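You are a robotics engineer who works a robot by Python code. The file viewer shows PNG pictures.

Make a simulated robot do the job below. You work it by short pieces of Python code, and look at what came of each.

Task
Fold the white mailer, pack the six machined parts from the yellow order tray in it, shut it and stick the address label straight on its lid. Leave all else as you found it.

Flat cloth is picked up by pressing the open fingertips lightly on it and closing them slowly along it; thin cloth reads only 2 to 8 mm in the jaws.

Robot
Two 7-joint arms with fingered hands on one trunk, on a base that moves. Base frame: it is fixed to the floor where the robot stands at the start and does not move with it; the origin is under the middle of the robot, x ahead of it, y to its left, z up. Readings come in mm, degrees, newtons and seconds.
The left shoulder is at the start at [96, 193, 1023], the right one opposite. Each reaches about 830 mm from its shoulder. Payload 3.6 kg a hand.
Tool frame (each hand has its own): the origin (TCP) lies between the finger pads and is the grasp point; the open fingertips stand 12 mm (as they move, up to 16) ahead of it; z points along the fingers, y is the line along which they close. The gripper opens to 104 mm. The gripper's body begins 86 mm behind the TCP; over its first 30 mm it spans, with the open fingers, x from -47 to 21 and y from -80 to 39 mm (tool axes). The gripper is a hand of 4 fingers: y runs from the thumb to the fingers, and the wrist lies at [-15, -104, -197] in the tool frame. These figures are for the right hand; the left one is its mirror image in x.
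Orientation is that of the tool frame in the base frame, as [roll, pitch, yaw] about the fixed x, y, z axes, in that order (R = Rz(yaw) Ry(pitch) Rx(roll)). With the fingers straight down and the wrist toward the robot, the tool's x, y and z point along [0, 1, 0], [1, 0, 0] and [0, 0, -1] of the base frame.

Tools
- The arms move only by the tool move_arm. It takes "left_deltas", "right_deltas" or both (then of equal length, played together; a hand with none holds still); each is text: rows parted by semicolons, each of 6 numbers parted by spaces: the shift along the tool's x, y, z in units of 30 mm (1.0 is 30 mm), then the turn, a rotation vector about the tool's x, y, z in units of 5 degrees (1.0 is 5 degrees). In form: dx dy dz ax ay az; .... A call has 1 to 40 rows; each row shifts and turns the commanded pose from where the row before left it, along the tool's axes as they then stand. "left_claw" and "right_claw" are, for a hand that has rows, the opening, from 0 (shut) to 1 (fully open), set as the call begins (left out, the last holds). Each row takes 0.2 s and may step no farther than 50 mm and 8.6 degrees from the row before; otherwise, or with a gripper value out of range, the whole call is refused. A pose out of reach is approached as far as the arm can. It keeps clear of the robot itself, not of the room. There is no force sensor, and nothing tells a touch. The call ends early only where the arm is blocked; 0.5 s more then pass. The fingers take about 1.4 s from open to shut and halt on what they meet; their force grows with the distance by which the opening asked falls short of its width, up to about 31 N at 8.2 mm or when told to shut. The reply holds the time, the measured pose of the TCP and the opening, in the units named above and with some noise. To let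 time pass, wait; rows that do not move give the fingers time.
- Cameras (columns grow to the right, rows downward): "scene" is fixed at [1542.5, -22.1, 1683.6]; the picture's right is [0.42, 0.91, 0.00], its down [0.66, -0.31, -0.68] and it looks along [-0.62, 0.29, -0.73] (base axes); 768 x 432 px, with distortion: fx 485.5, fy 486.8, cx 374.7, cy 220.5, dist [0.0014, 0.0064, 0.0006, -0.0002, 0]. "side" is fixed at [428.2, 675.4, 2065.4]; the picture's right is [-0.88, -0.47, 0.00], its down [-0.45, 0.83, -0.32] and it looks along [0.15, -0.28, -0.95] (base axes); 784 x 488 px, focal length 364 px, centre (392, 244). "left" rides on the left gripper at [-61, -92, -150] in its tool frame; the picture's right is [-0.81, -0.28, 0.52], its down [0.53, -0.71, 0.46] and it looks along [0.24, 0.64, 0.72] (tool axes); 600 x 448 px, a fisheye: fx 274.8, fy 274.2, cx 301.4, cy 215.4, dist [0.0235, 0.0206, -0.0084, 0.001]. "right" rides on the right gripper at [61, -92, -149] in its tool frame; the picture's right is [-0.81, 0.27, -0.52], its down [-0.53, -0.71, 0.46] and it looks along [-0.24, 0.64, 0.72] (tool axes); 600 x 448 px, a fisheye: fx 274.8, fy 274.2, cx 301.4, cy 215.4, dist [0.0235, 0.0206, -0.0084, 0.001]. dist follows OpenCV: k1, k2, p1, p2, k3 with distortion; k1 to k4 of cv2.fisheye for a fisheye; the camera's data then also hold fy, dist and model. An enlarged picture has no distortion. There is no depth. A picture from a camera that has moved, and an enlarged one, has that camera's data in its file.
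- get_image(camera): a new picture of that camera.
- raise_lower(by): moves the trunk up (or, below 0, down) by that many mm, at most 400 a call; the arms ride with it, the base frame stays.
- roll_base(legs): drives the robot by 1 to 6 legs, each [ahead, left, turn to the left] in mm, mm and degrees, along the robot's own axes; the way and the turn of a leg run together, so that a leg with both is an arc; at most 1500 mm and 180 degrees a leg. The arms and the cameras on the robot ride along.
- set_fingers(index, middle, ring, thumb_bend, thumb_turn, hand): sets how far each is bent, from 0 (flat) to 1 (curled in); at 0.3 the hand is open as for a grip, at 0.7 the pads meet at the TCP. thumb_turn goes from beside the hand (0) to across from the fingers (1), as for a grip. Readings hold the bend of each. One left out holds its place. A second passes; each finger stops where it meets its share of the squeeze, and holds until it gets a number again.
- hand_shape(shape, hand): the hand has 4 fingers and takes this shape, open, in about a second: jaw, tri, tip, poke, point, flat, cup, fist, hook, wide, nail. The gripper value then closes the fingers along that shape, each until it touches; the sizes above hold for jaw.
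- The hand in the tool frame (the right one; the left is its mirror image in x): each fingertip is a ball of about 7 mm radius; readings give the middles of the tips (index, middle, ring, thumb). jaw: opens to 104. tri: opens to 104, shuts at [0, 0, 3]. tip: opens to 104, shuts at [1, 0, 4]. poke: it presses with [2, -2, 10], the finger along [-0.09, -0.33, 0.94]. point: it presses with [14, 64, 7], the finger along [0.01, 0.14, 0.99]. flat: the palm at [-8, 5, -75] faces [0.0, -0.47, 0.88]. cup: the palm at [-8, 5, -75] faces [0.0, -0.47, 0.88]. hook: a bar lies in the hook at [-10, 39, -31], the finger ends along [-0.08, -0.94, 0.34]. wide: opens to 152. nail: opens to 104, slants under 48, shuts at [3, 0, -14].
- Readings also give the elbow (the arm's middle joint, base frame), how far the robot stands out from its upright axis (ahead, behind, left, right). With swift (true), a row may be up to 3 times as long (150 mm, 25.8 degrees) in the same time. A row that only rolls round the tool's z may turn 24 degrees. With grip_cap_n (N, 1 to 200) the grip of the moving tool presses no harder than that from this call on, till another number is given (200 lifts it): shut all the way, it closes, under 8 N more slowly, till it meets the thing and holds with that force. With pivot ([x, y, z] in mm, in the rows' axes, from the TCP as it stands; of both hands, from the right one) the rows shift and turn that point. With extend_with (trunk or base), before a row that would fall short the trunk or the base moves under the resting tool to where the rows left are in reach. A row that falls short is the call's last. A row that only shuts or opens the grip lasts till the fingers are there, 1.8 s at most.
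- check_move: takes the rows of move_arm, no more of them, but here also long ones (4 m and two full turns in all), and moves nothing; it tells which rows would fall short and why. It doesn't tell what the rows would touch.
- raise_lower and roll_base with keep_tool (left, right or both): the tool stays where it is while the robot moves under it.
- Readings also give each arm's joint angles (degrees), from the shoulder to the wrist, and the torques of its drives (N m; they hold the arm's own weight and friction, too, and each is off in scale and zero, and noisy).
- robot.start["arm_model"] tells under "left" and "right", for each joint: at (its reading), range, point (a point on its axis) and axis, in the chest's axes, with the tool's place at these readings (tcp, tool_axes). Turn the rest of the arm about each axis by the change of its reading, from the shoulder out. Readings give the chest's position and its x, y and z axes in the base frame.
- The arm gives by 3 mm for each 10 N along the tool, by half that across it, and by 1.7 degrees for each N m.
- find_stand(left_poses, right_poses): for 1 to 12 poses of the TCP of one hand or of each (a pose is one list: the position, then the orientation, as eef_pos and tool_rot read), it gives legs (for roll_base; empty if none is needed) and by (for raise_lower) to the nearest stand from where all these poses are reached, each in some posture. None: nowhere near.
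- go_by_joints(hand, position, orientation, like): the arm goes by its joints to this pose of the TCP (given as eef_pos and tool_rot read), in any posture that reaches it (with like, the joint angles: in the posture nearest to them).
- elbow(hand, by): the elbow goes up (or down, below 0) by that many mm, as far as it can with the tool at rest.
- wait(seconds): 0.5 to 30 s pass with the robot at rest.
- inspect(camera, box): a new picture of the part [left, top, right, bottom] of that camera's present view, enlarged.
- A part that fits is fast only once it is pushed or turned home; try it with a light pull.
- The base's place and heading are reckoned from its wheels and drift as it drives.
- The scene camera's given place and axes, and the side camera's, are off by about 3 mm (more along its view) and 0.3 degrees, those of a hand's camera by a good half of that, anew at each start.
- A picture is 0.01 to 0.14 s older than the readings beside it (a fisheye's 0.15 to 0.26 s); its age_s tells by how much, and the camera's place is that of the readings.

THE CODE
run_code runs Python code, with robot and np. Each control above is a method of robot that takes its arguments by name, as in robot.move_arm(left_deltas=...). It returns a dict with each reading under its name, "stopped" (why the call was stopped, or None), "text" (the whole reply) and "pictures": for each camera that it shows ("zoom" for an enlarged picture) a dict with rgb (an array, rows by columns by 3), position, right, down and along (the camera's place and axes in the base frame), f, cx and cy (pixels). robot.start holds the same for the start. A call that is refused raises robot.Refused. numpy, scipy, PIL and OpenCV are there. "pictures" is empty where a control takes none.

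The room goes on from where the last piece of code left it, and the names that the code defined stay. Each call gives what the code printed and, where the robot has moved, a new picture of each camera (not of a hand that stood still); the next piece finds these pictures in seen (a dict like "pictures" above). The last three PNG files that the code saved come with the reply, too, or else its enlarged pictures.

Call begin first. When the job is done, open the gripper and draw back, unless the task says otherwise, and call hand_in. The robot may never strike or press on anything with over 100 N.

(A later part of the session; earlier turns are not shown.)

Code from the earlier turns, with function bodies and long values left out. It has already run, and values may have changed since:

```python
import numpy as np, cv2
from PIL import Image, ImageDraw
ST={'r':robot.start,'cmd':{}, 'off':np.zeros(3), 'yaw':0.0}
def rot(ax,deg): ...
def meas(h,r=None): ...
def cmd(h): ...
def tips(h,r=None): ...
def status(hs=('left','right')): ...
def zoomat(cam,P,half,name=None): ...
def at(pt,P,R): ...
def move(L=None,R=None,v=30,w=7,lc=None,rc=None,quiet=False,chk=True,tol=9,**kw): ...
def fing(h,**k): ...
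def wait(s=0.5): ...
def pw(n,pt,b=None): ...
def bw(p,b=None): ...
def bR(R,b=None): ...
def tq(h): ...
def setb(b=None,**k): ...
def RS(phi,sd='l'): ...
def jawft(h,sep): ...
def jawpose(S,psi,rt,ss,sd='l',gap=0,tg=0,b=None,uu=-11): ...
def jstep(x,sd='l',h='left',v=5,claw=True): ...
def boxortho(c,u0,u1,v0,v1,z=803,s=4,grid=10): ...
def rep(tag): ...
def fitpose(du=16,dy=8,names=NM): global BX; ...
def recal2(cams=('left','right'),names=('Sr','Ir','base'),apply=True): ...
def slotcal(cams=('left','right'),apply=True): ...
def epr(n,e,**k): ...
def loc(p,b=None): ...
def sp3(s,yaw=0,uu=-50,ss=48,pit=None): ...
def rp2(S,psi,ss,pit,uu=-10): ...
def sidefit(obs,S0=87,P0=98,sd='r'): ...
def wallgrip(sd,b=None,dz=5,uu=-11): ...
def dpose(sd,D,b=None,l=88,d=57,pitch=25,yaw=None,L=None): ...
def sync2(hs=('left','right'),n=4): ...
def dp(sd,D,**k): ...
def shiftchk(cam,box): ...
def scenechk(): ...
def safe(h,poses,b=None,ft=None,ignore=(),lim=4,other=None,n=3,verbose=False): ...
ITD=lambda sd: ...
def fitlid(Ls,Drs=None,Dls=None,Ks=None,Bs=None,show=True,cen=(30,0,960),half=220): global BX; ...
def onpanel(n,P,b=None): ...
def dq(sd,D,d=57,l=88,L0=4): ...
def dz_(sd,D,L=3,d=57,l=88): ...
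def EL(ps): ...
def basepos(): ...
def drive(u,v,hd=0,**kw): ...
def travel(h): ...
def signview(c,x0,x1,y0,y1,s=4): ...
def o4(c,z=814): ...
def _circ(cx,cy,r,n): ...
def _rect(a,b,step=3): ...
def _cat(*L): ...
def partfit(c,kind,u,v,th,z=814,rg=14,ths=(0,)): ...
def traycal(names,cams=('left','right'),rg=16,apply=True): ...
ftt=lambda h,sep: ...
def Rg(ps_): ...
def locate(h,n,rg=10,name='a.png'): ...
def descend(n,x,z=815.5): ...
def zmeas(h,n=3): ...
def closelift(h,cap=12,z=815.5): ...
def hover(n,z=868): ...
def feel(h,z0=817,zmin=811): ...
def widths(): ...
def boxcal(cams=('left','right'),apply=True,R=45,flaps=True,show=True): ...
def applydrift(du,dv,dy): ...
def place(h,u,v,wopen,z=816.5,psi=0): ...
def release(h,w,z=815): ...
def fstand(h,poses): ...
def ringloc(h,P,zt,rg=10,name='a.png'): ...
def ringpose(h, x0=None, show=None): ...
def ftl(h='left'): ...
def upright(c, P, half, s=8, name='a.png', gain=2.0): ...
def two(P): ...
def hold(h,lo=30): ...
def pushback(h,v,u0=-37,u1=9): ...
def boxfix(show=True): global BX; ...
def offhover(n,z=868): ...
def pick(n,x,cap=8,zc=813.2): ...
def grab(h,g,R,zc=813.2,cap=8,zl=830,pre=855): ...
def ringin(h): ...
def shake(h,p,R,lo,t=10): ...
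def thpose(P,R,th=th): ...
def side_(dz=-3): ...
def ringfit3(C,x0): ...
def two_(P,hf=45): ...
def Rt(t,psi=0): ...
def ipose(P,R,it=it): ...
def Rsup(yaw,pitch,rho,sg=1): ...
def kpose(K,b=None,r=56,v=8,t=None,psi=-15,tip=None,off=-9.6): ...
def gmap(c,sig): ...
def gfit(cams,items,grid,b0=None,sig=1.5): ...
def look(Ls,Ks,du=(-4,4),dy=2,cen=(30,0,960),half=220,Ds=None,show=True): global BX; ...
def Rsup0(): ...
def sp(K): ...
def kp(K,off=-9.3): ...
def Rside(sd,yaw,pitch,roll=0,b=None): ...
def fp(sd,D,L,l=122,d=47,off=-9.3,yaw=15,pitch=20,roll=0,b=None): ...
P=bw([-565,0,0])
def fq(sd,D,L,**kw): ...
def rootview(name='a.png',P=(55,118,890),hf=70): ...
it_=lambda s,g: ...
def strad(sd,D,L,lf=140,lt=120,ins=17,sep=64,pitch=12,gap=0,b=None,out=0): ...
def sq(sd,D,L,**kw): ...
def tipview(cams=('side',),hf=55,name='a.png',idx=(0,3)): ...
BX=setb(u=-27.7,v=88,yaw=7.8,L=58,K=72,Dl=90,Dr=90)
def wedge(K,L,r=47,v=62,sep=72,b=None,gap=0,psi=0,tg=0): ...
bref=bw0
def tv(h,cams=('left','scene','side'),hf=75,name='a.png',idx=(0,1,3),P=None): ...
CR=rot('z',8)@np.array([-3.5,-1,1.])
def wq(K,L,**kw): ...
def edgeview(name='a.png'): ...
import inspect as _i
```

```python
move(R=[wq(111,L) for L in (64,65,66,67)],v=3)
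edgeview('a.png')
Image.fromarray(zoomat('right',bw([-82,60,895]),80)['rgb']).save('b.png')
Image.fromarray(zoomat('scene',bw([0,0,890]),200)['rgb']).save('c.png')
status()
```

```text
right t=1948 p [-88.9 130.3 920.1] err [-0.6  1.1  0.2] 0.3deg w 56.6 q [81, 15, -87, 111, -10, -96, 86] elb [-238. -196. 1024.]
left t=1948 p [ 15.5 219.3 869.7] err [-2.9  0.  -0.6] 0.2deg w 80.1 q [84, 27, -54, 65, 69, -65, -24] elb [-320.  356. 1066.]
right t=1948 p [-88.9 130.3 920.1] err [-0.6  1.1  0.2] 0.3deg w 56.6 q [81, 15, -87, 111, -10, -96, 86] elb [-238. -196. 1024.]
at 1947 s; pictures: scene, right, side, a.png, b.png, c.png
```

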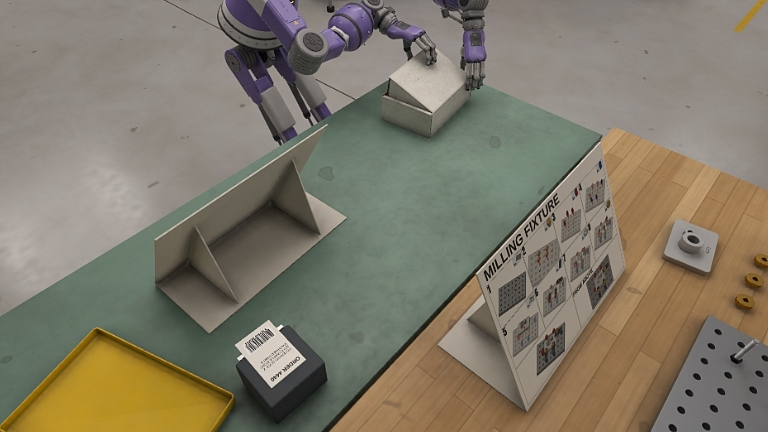

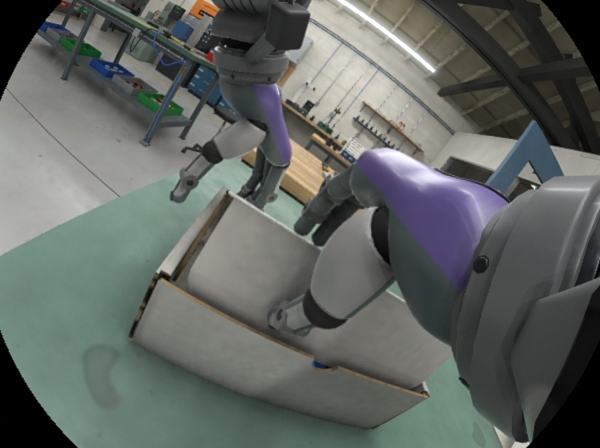

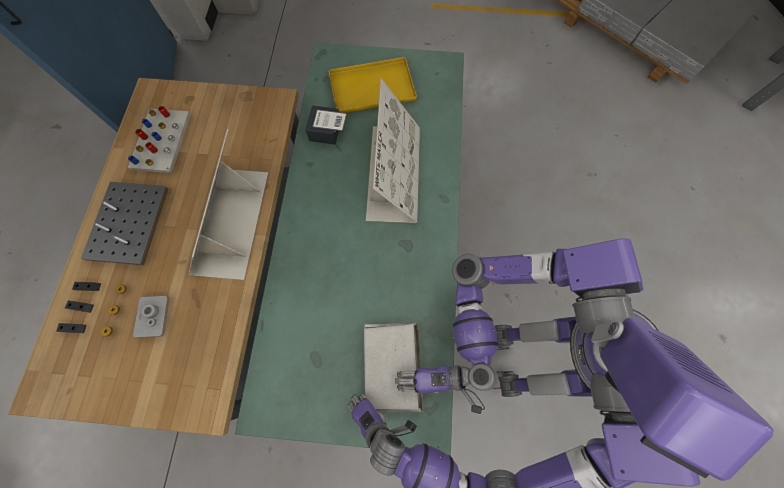

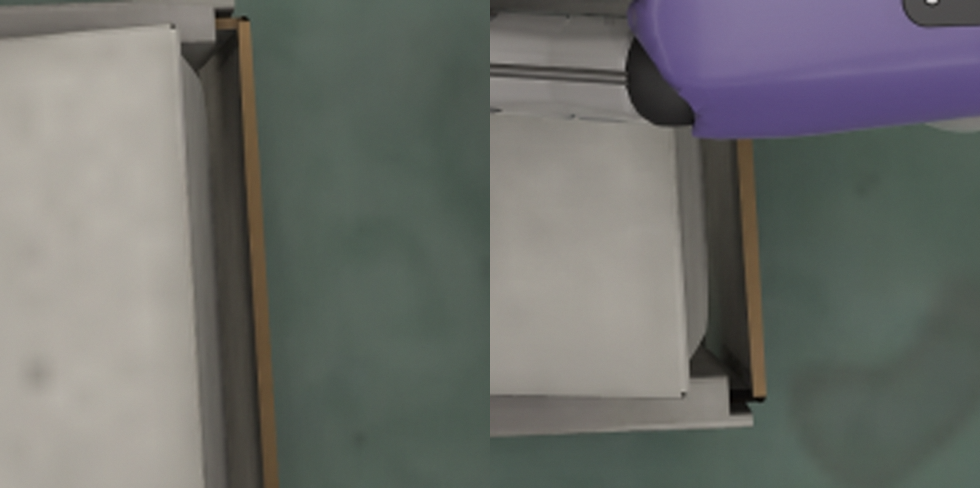

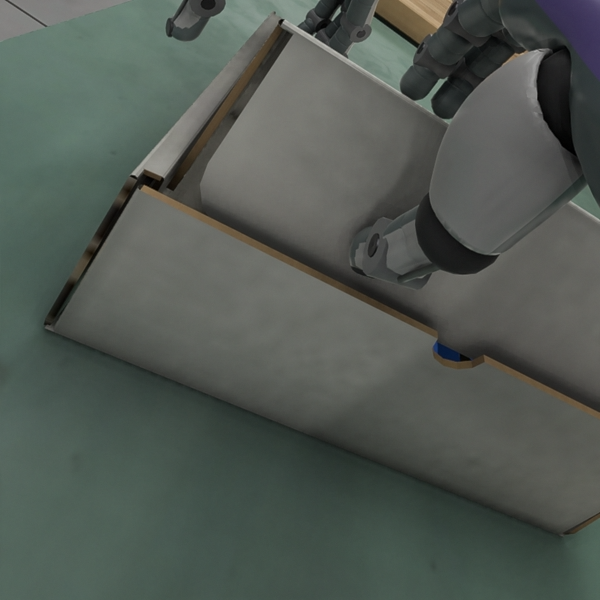

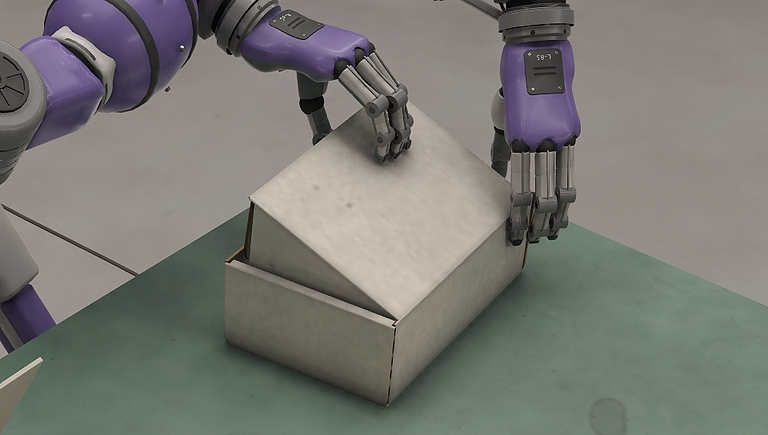

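```python
ps=[wq(K,L,r=r) for K,L,r in ((110,68,45),(109,69,42),(108,70,39),(107,71,36),(105,72,33))]
for p,R in ps: print(p.round(1), R[:,2].round(2))
move(R=ps,v=3)
edgeview('a.png')
Image.fromarray(zoomat('right',bw([-82,60,895]),80)['rgb']).save('b.png')
Image.fromarray(zoomat('scene',bw([0,0,890]),200)['rgb']).save('c.png')
status(); print([loc(t).round(1) for t in tips('right')])
```

```text
[-88.8 129.1 918.6] [ 0.5  0.1 -0.9]
[-89.  129.  917.7] [ 0.4  0.1 -0.9]
[-89.3 129.  916.9] [ 0.4  0.1 -0.9]
[-89.5 129.  916. ] [ 0.4  0.1 -0.9]
[-90.3 128.9 915.4] [ 0.3  0.1 -0.9]
right t=1949 p [-89.8 129.2 917.9] err [0.5 0.3 2.5] 0.3deg w 55.2 q [82, 15, -82, 110, 1, -96, 83] elb [-230. -197. 1035.]
left t=1949 p [ 15.7 219.4 869.8] err [-2.7  0.1 -0.5] 0.3deg w 80.8 q [84, 27, -54, 65, 69, -65, -24] elb [-319.  354. 1066.]
right t=1949 p [-89.8 129.2 917.9] err [0.5 0.3 2.5] 0.3deg w 55.2 q [82, 15, -82, 110, 1, -96, 83] elb [-230. -197. 1035.]
[array([-25.7,  56.3, 926.6]), array([-23.7,  38.5, 926.8]), array([-25.9,  22.3, 931.1]), array([-91.1,  47.1, 901.2])]
at 1949 s; pictures: scene, right, side, a.png, b.png, c.png
```

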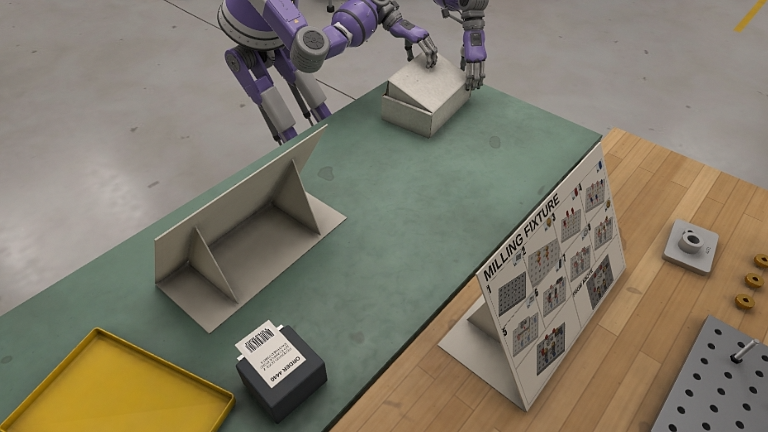

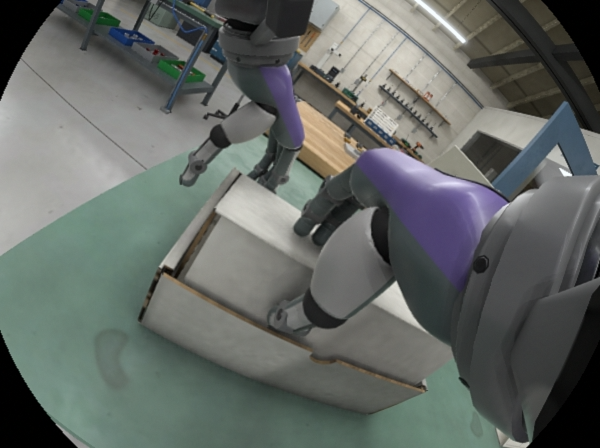

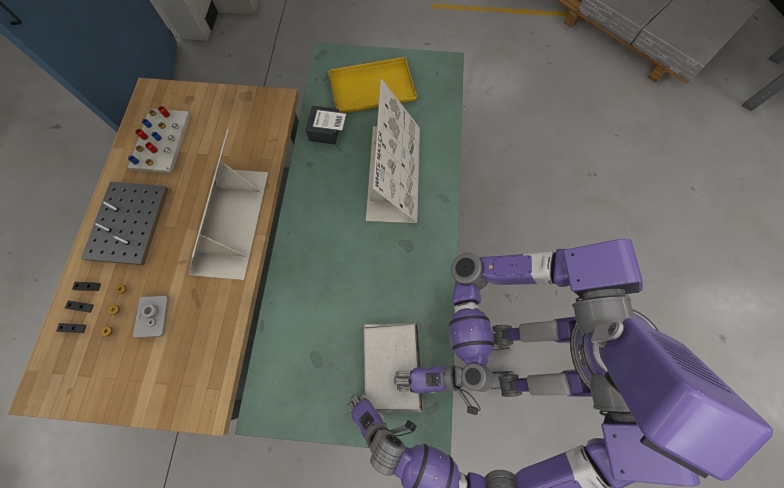

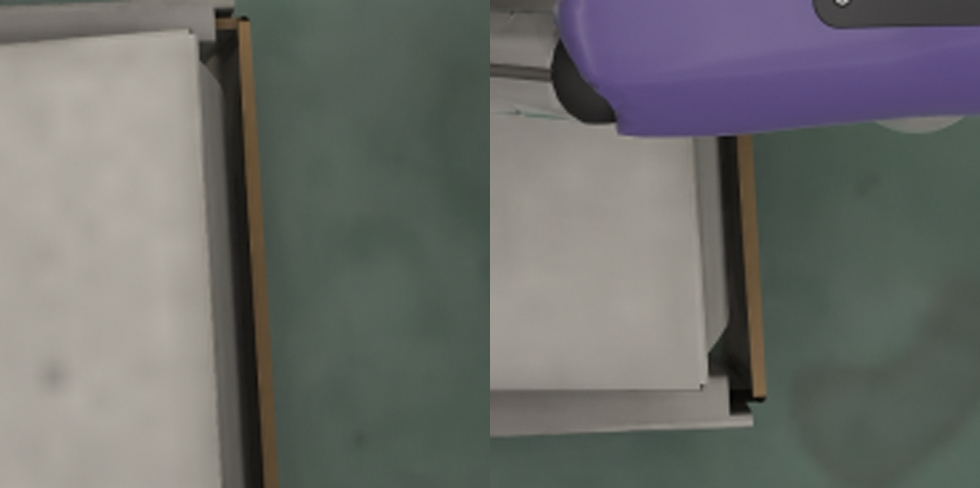

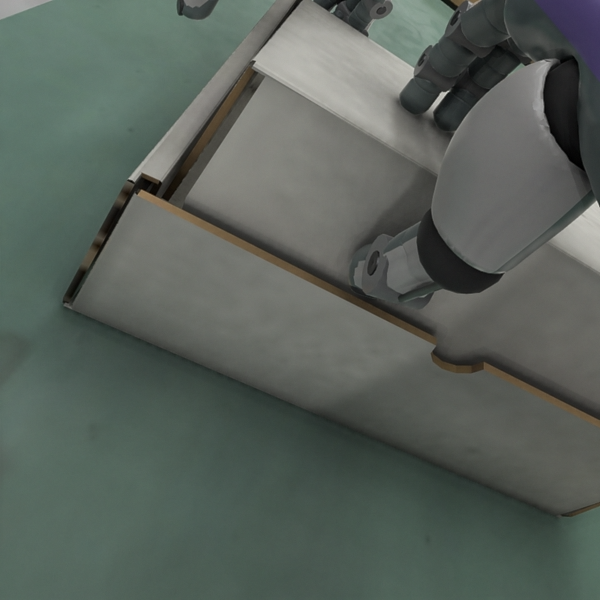

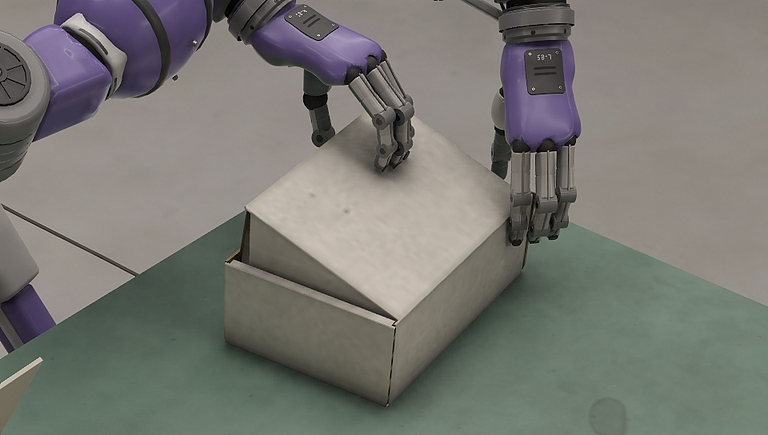

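```python
p,R=cmd['right'] if isinstance(cmd,dict) else cmd('right')
print(p,R)
ft=ftl('right') if callable(ftl) else ftl
print(np.round(ft,1))
print(tq('right'))
```

```text
[-90.3 128.9 915.4] [[-0.1  0.9  0.3]
 [ 1.   0.1  0. ]
 [ 0.   0.3 -0.9]]
[  6.8  34.6   3.7 -11.   36.4   4.2  -1.6 -35.6   4.5]
[13.6 -0.1  6.8  1.  -0.4 -0.1  0.1]
at 1949 s; pictures: none, as the robot has not moved
```

```python
pm,Rm=meas('right')
ft4=(tips('right')-pm)@Rm; print(ft4.round(1))
p,R=cmd['right']
fm=ft4[:2].mean(0); P=p+R@fm; print(loc(P))
ax=R[:,0]
ps=[]
for a in (5,10,15,20,25):
    R2=rot(ax,a)@R
    ps.append((P-R2@fm,R2))
    print(a,R2[:,2].round(2),loc(ps[-1][0]+R2@ft4[3]).round(1))
```

```text
[[  6.8  34.6   3.7]
 [-11.   36.4   4.2]
 [-27.2  35.7  -0.6]
 [ -1.6 -35.6   4.5]]
Traceback (most recent call last):
  File "code292", line 3, in <module>
    p,R=cmd['right']
        ~~~^^^^^^^^^
TypeError: 'function' object is not subscriptable
at 1949 s; pictures: none, as the robot has not moved
```

```python
p,R=cmd('right')
fm=ft4[:2].mean(0); P=p+R@fm; print(loc(P))
ax=R[:,0]
ps=[]
for a in (-5,-10,-15,-20,-25):
    R2=rot(ax,a)@R
    ps.append((P-R2@fm,R2))
    print(a,R2[:,2].round(2),loc(ps[-1][0]+R2@ft4[3]).round(1))
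```

```text
[-25.2  47.1 924. ]
-5 [ 0.4  0.1 -0.9] [-89.2  47.  893.1]
-10 [ 0.5  0.1 -0.9] [-86.3  47.  887.6]
-15 [ 0.6  0.1 -0.8] [-82.9  47.1 882.4]
-20 [ 0.6  0.1 -0.8] [-79.   47.1 877.6]
-25 [ 0.7  0.1 -0.7] [-74.8  47.1 873.1]
at 1949 s; pictures: none, as the robot has not moved
```

```python
ps=[]
for a in (4,8,12,16,20):
    R2=rot(ax,a)@R
    ps.append((P-R2@fm,R2))
    print(a,R2[:,2].round(2),loc(ps[-1][0]+R2@ft4[3]).round(1))
move(R=ps,v=4)
fing('right',thumb_bend=.33)
print([loc(t).round(1) for t in tips('right')])
edgeview('a.png')
Image.fromarray(zoomat('right',bw([-82,60,895]),80)['rgb']).save('b.png')
Image.fromarray(zoomat('scene',bw([0,0,890]),200)['rgb']).save('c.png')
status()
```

```text
4 [ 0.3  0.  -1. ] [-93.3  47.  903.5]
8 [ 0.2  0.  -1. ] [-94.5  47.  908.3]
12 [ 0.1  0.  -1. ] [-95.5  47.  913.2]
16 [ 0.1  0.  -1. ] [-96.   47.  918.1]
20 [ 0.  0. -1.] [-96.3  47.  923. ]
right t=1950 p [-90.1 128.7 928.2] err [ 1.1 -0.1  0.4] 0.3deg w 52.2 q [85, 12, -70, 102, 25, -98, 73] elb [-221. -179. 1054.]
[array([-25.6,  55.2, 923.8]), array([-24. ,  37.3, 924.5]), array([-24. ,  21.7, 928.7]), array([-114.7,   42.2,  925.5])]
left t=1952 p [ 15.4 219.4 869.5] err [-3.   0.1 -0.8] 0.3deg w 80.5 q [84, 27, -54, 65, 69, -66, -24] elb [-320.  353. 1068.]
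right t=1952 p [-90.4 128.5 927.7] err [ 0.8 -0.3 -0.1] 0.3deg w 75.5 q [85, 12, -70, 102, 25, -98, 73] elb [-221. -179. 1054.]
at 1952 s; pictures: scene, right, side, a.png, b.png, c.png
```

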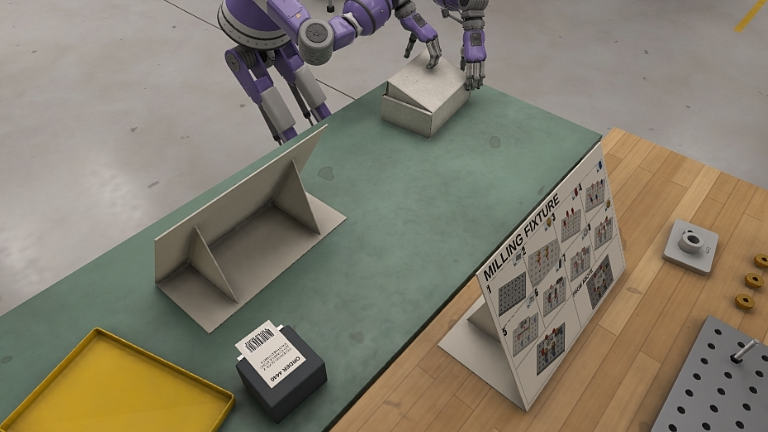

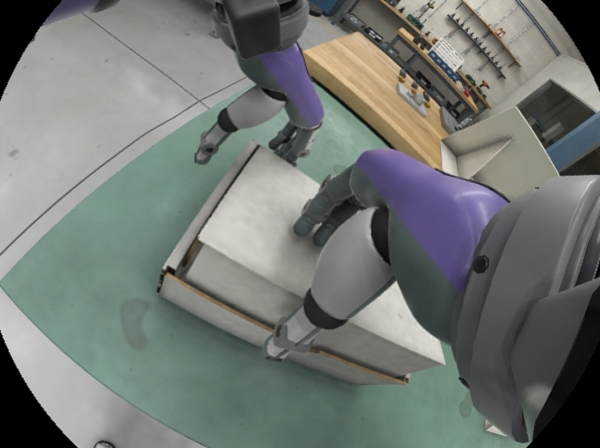

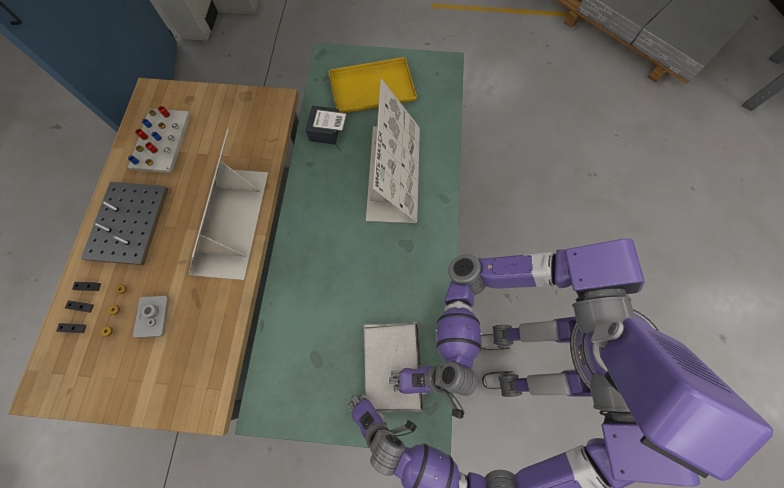

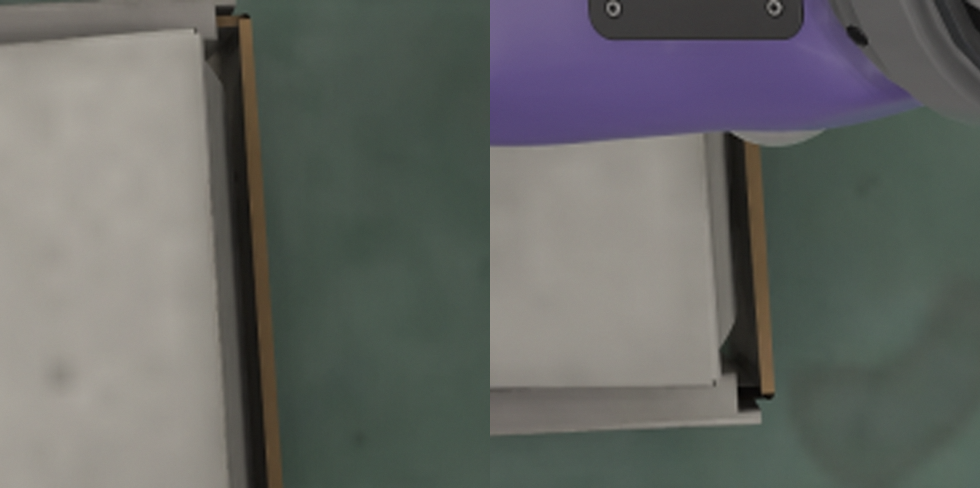

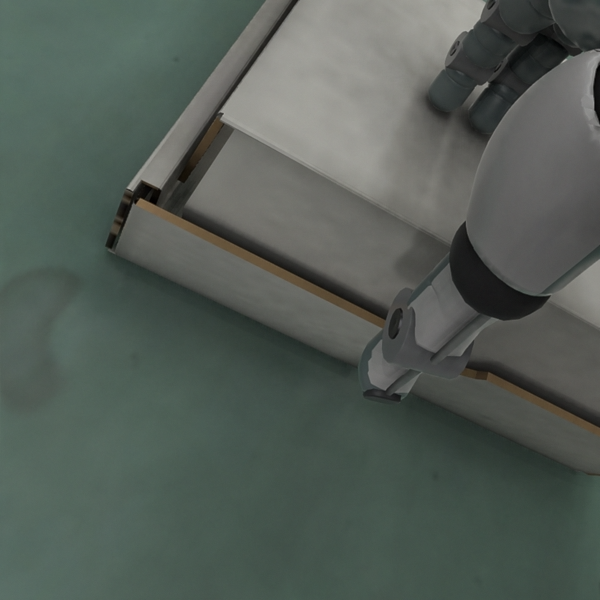

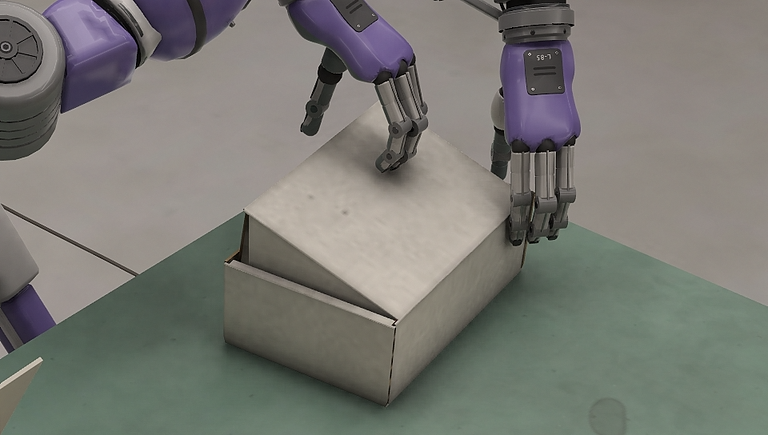

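```python
pm,Rm=meas('right'); ft4=(tips('right')-pm)@Rm; fm=ft4[:2].mean(0)
p,R=cmd('right'); P=p+R@fm
b0=setb(bref,L=72); q=onpanel('L',P-CR,b0); print(q.round(1))
def lidp(L,l=None,v=None,R_=None,dz=0):
    R_=R if R_ is None else R_
    Q=pw('L',(q[0] if l is None else 164.2+l,q[1] if v is None else v,-9.4),setb(bref,L=L))+CR+[0,0,dz]
    return Q-R_@fm,R_
for L in (72,76,80,84,88,90): print(L,loc(lidp(L)[0]+R@fm).round(1))
move(R=[lidp(L) for L in (74,76,78,80)],v=4)
print(tq('right'))
move(R=[lidp(L) for L in (82,84)],v=3)
print(tq('right'))
edgeview('a.png')
Image.fromarray(zoomat('right',bw([-82,60,895]),80)['rgb']).save('b.png')
Image.fromarray(zoomat('scene',bw([0,0,890]),200)['rgb']).save('c.png')
```

```text
[273.   47.3  -8.7]
72 [-25.3  46.5 924.8]
76 [-27.9  46.5 917.6]
80 [-30.   46.5 910.3]
84 [-31.6  46.5 902.8]
88 [-32.7  46.5 895.3]
90 [-33.   46.5 891.5]
right t=1953 p [-96.2 127.6 913.6] err [-0.6 -0.6 -0.3] 0.2deg w 75.6 q [84, 12, -72, 103, 24, -98, 74] elb [-225. -185. 1047.]
[15.5 -0.7  7.9  1.8 -0.5  0.3  0.1]
right t=1954 p [-96.9 127.3 907.5] err [ 0.3 -0.6  1. ] 0.3deg w 76.5 q [83, 12, -72, 102, 23, -97, 74] elb [-226. -182. 1040.]
[14.9 -1.1  7.1  1.7 -0.4  0.4  0.1]
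at 1954 s; pictures: scene, right, side, a.png, b.png, c.png
```

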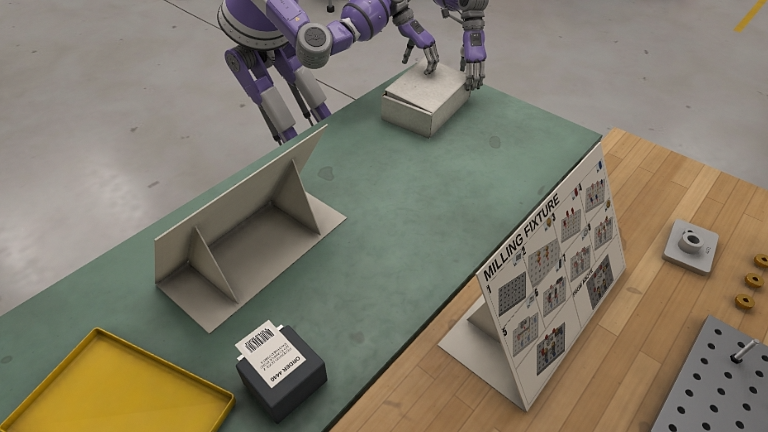

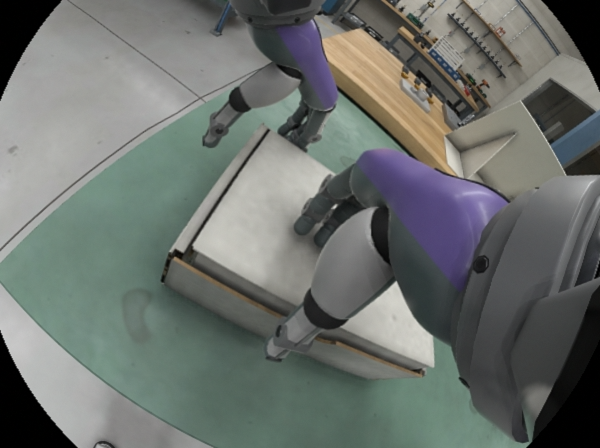

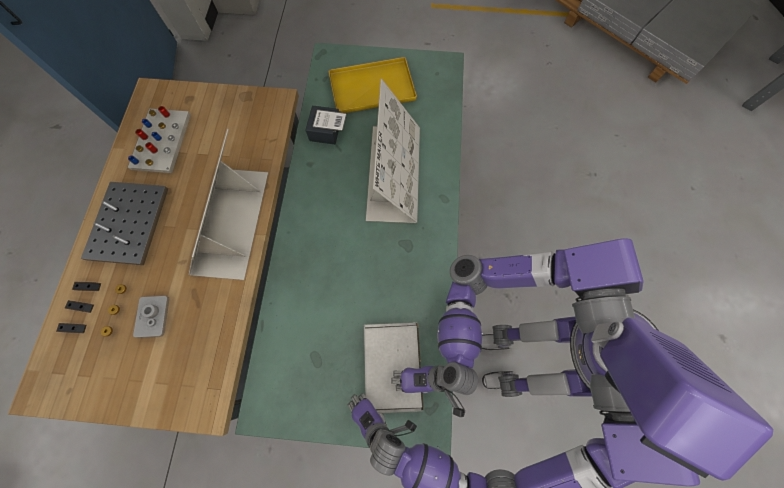

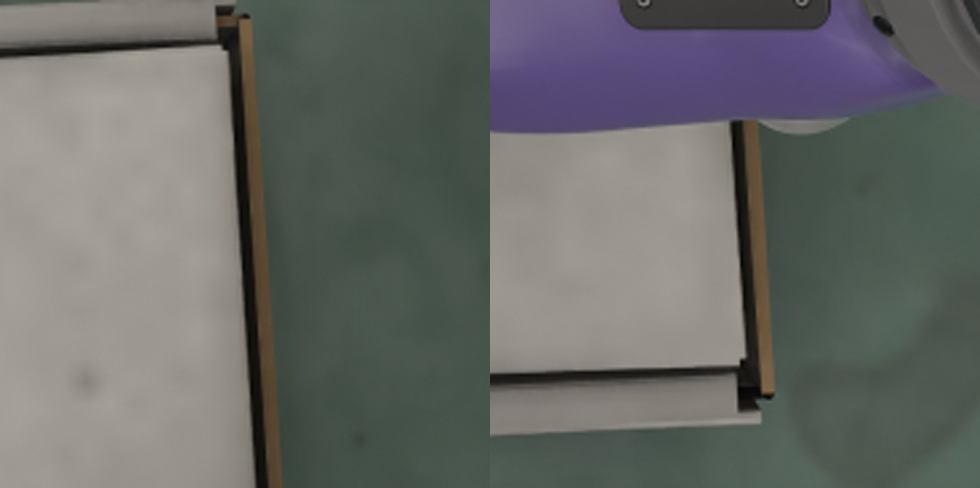

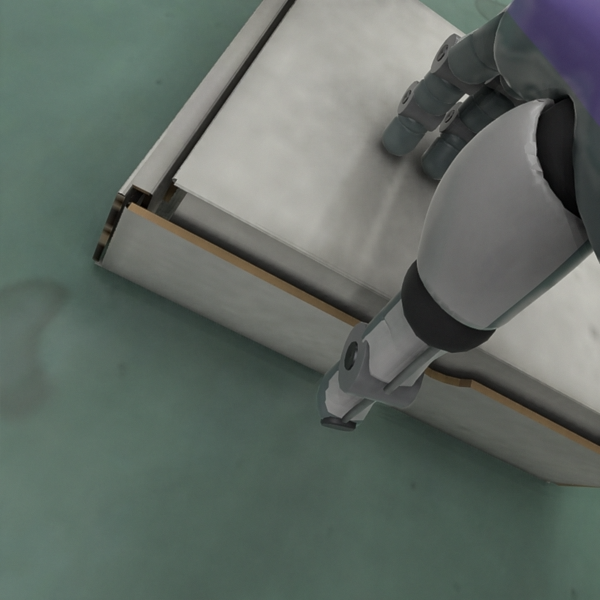

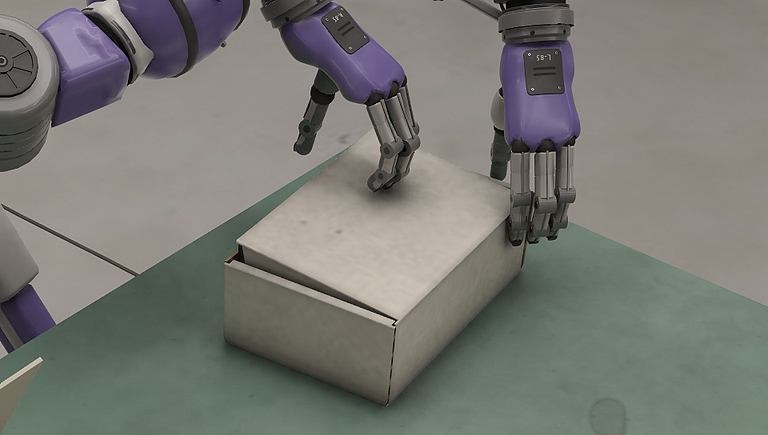

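```python
move(R=[lidp(L) for L in (86,88)],v=3)
print(tq('right'))
move(R=[lidp(L) for L in (89,90)],v=2)
print(tq('right'))
move(R=[lidp(L) for L in (91,)],v=2)
print(tq('right'))
edgeview('a.png')
Image.fromarray(zoomat('right',bw([-82,60,895]),80)['rgb']).save('b.png')
Image.fromarray(zoomat('scene',bw([0,0,870]),160)['rgb']).save('c.png')
```

```text
right t=1956 p [-98.  128.3 899.1] err [0.2 0.5 0.2] 0.3deg w 75.8 q [82, 12, -73, 102, 22, -96, 74] elb [-229. -185. 1038.]
[15.  -1.   7.1  1.8 -0.5  0.3  0.1]
right t=1957 p [-99.1 127.8 896.8] err [-0.6  0.1  1.7] 0.3deg w 76.6 q [82, 12, -73, 102, 22, -96, 75] elb [-231. -182. 1035.]
[14.  -0.9  6.5  1.8 -0.3  0.   0.1]
right t=1957 p [-98.5 128.1 893.1] err [ 0.1  0.4 -0.1] 0.3deg w 77.3 q [82, 12, -73, 102, 22, -96, 75] elb [-231. -182. 1035.]
[13.8 -1.5  6.5  2.1 -0.3  0.2  0.1]
at 1957 s; pictures: scene, right, side, a.png, b.png, c.png
```

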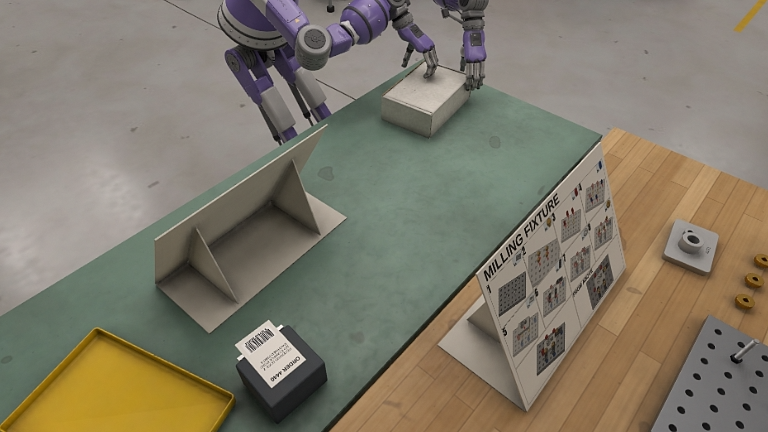

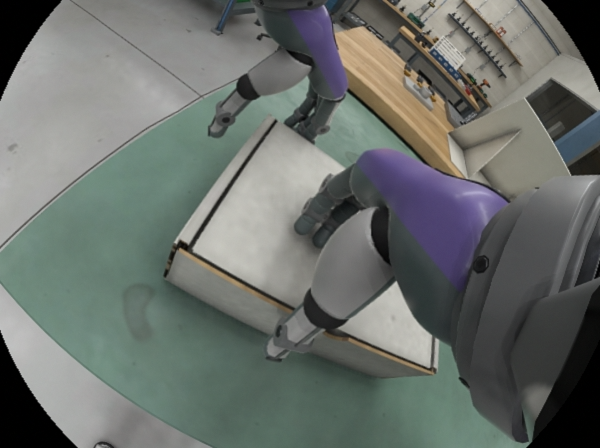

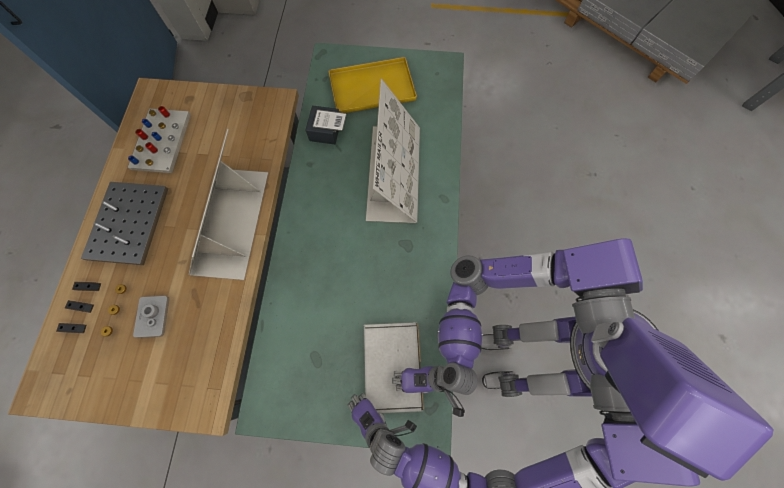

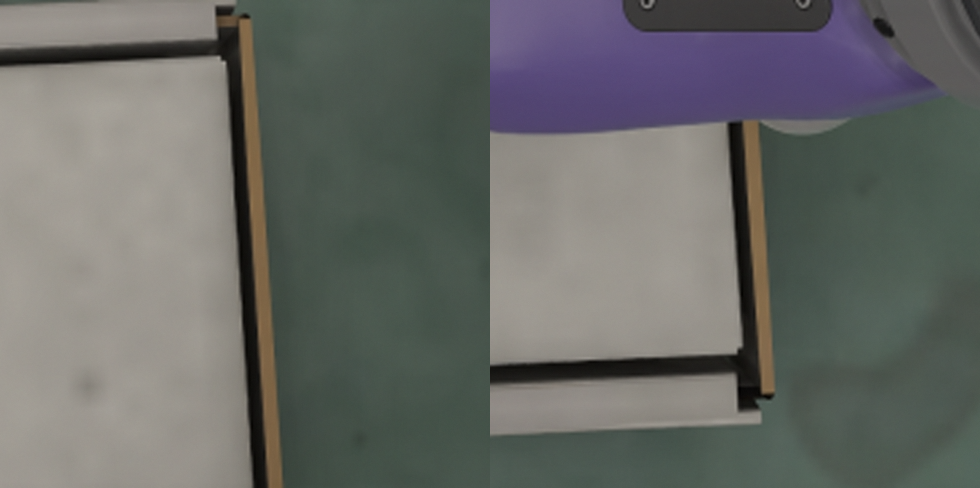

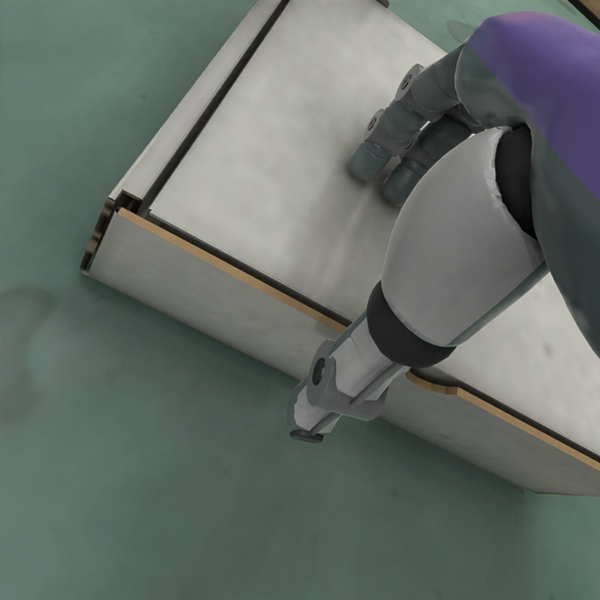

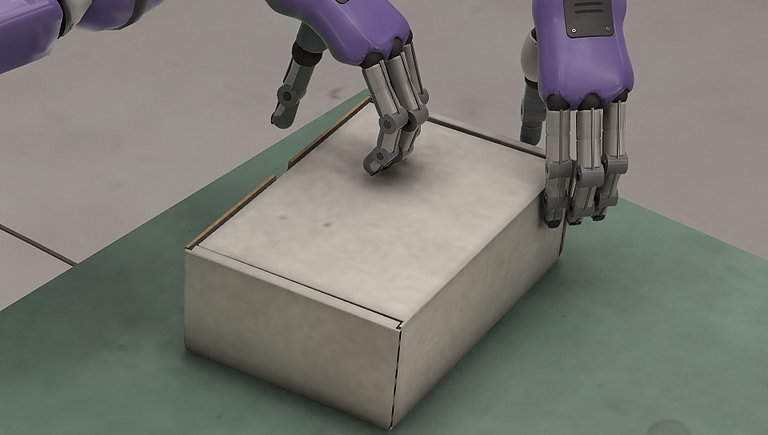

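```python
move(R=[lidp(92)],v=2); print(tq('right'))
move(R=[lidp(93)],v=2); print(tq('right'))
z1=zoomat('scene',bw([0,0,870]),160)['rgb']
wait(3)
move(R=[lidp(L) for L in (91,89,87,85,83,80)],v=2); print(tq('right'))
wait(1)
z2=zoomat('scene',bw([0,0,870]),160)['rgb']
Image.fromarray(np.vstack([z1,z2])).save('c.png')
Image.fromarray(zoomat('right',bw([-82,60,895]),80)['rgb']).save('b.png')
```

```text
right t=1958 p [-98.7 128.4 891.8] err [0.  0.7 0.5] 0.3deg w 75.3 q [82, 12, -73, 102, 22, -96, 75] elb [-231. -182. 1035.]
[14.4 -0.7  6.7  1.7 -0.2  0.2  0.1]
right t=1958 p [-97.1 130.4 891.9] err [1.7 2.7 2.5] 0.5deg w 76.3 q [81, 12, -73, 102, 21, -95, 75] elb [-233. -185. 1035.]
[11.6 -0.5  4.3  1.1  0.2 -0.2  0.1]
right t=1964 p [-95.  129.2 914.5] err [0.6 1.1 0.6] 0.2deg w 76.2 q [84, 12, -72, 102, 24, -98, 74] elb [-224. -184. 1049.]
[16.3 -1.4  7.9  1.7 -0.5  0.2  0.1]
at 1965 s; pictures: scene, right, side, c.png, b.png
```

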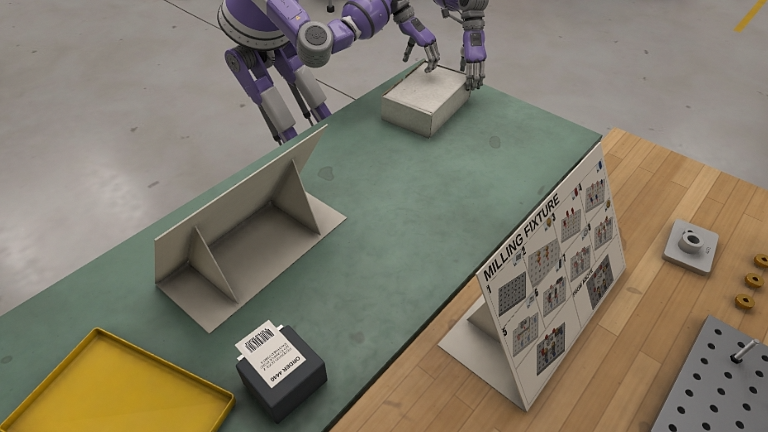

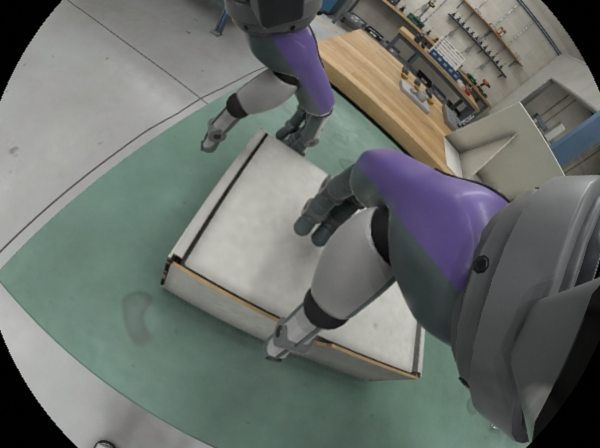

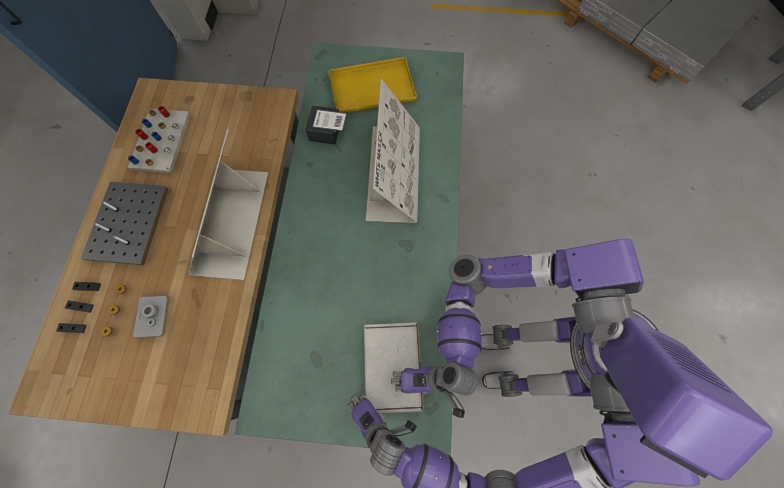

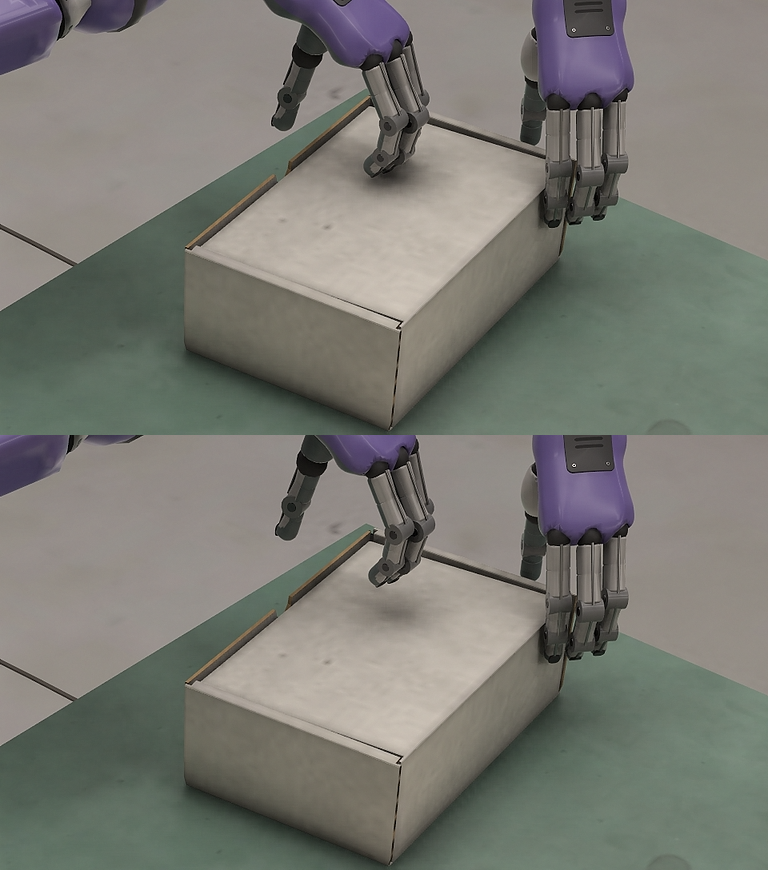

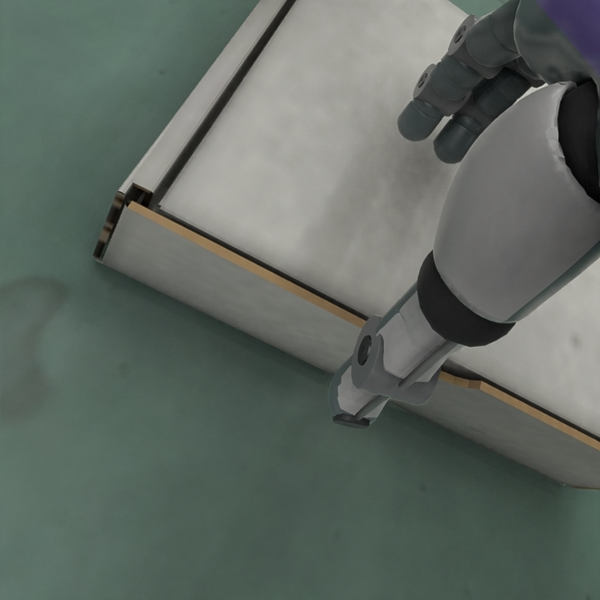

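```python
pl,Rl=cmd('left'); pr,Rr=cmd('right')
eu=bR(np.eye(3))[:,0]; ev=bR(np.eye(3))[:,1]
print([loc(t).round(1) for t in tips('left')])
move(L=[(pl+eu*8+ev*6,Rl),(pl+eu*10+ev*20+[0,0,40],Rl),(pl+eu*10+ev*60+[0,0,110],Rl)],R=[(pr+[0,0,10],Rr),(pr+[0,0,40],Rr),(pr+[0,-60,80],Rr)],v=15)
status()
print(travel('left'),travel('right'))
```

```text
[array([ 84.4,  85.4, 862.3]), array([ 96.5,  95.7, 862.4]), array([108.9, 106.5, 866.4]), array([ 25.2, 158.9, 871.7])]
left t=1968 p [ 17.7 278.6 980.4] err [-3.  -1.5  0.1] 0.2deg w 80.5 q [94, 33, -51, 64, 76, -77, -27] elb [-320.  386. 1122.]
right t=1968 p [-95.8  68.8 993.9] err [-0.2  0.7 -0. ] 0.2deg w 76.2 q [89, 21, -63, 115, 34, -106, 71] elb [-213. -229. 1076.]
left t=1968 p [ 17.7 278.6 980.4] err [-3.  -1.5  0.1] 0.2deg w 80.5 q [94, 33, -51, 64, 76, -77, -27] elb [-320.  386. 1122.]
right t=1968 p [-95.8  68.8 993.9] err [-0.2  0.7 -0. ] 0.2deg w 76.2 q [89, 21, -63, 115, 34, -106, 71] elb [-213. -229. 1076.]
(array([-159.6,  236.9,  935. ]), array([[-0.2,  1. ,  0. ],
       [ 1. ,  0.2,  0. ],
       [ 0. ,  0. , -1. ]])) (array([-105.8,  -98.8,  935. ]), array([[-0.2,  1. ,  0. ],
       [ 1. ,  0.2,  0. ],
       [ 0. ,  0. , -1. ]]))
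at 1968 s; pictures: scene, right, left, side
```

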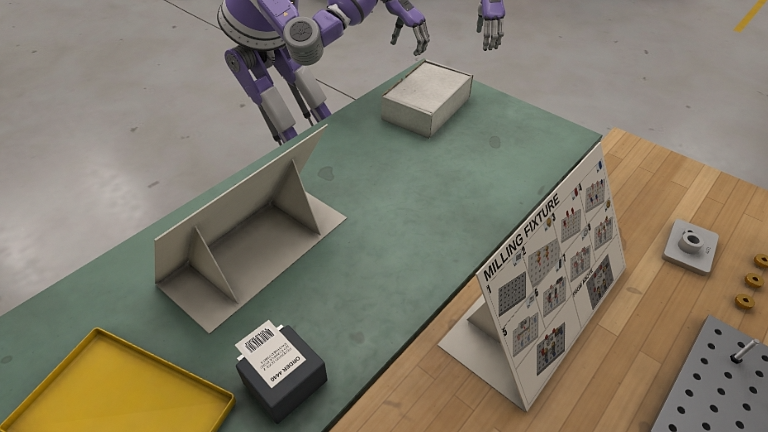

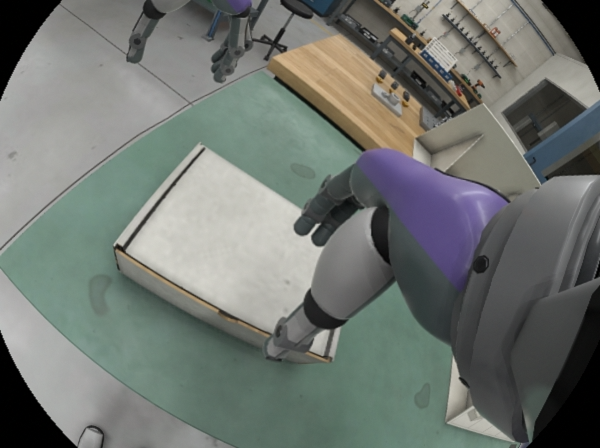

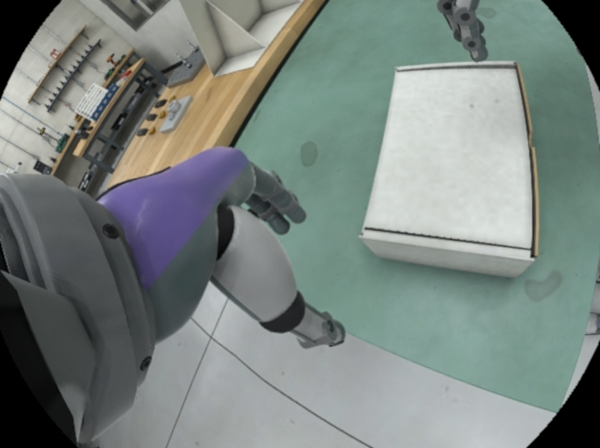

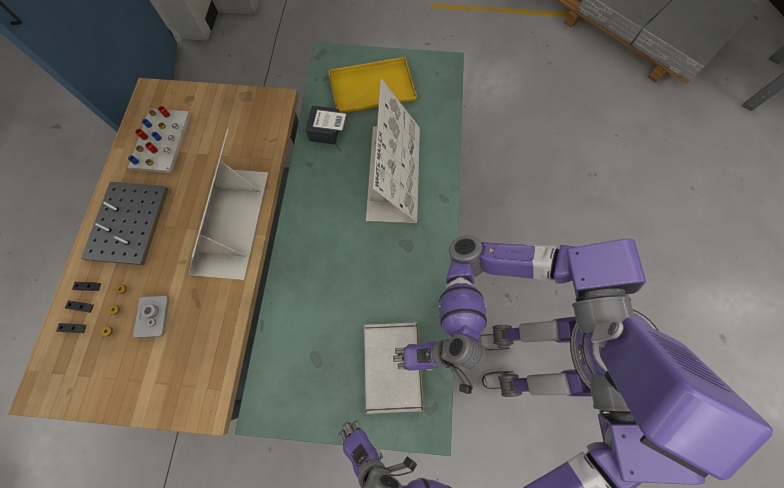

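```python
pr,Rr=cmd('right')
move(R=[(np.array([-100,-60,990.]),Rr),(np.array([-105,-130,980.]),Rr)],v=20)
Image.fromarray(zoomat('scene',[300,-800,860],110)['rgb']).save('a.png')
Image.fromarray(zoomat('side',bw([0,0,880]),150)['rgb']).save('b.png')
Image.fromarray(zoomat('side',[20,-630,930],250)['rgb']).save('c.png')
```

```text
right t=1970 p [-103.3 -127.7  980.8] err [1.7 2.3 0.8] 0.2deg w 76.2 q [75, 60, -49, 133, 45, -89, 61] elb [-309. -419. 1100.]
at 1970 s; pictures: scene, right, side, a.png, b.png, c.png
```

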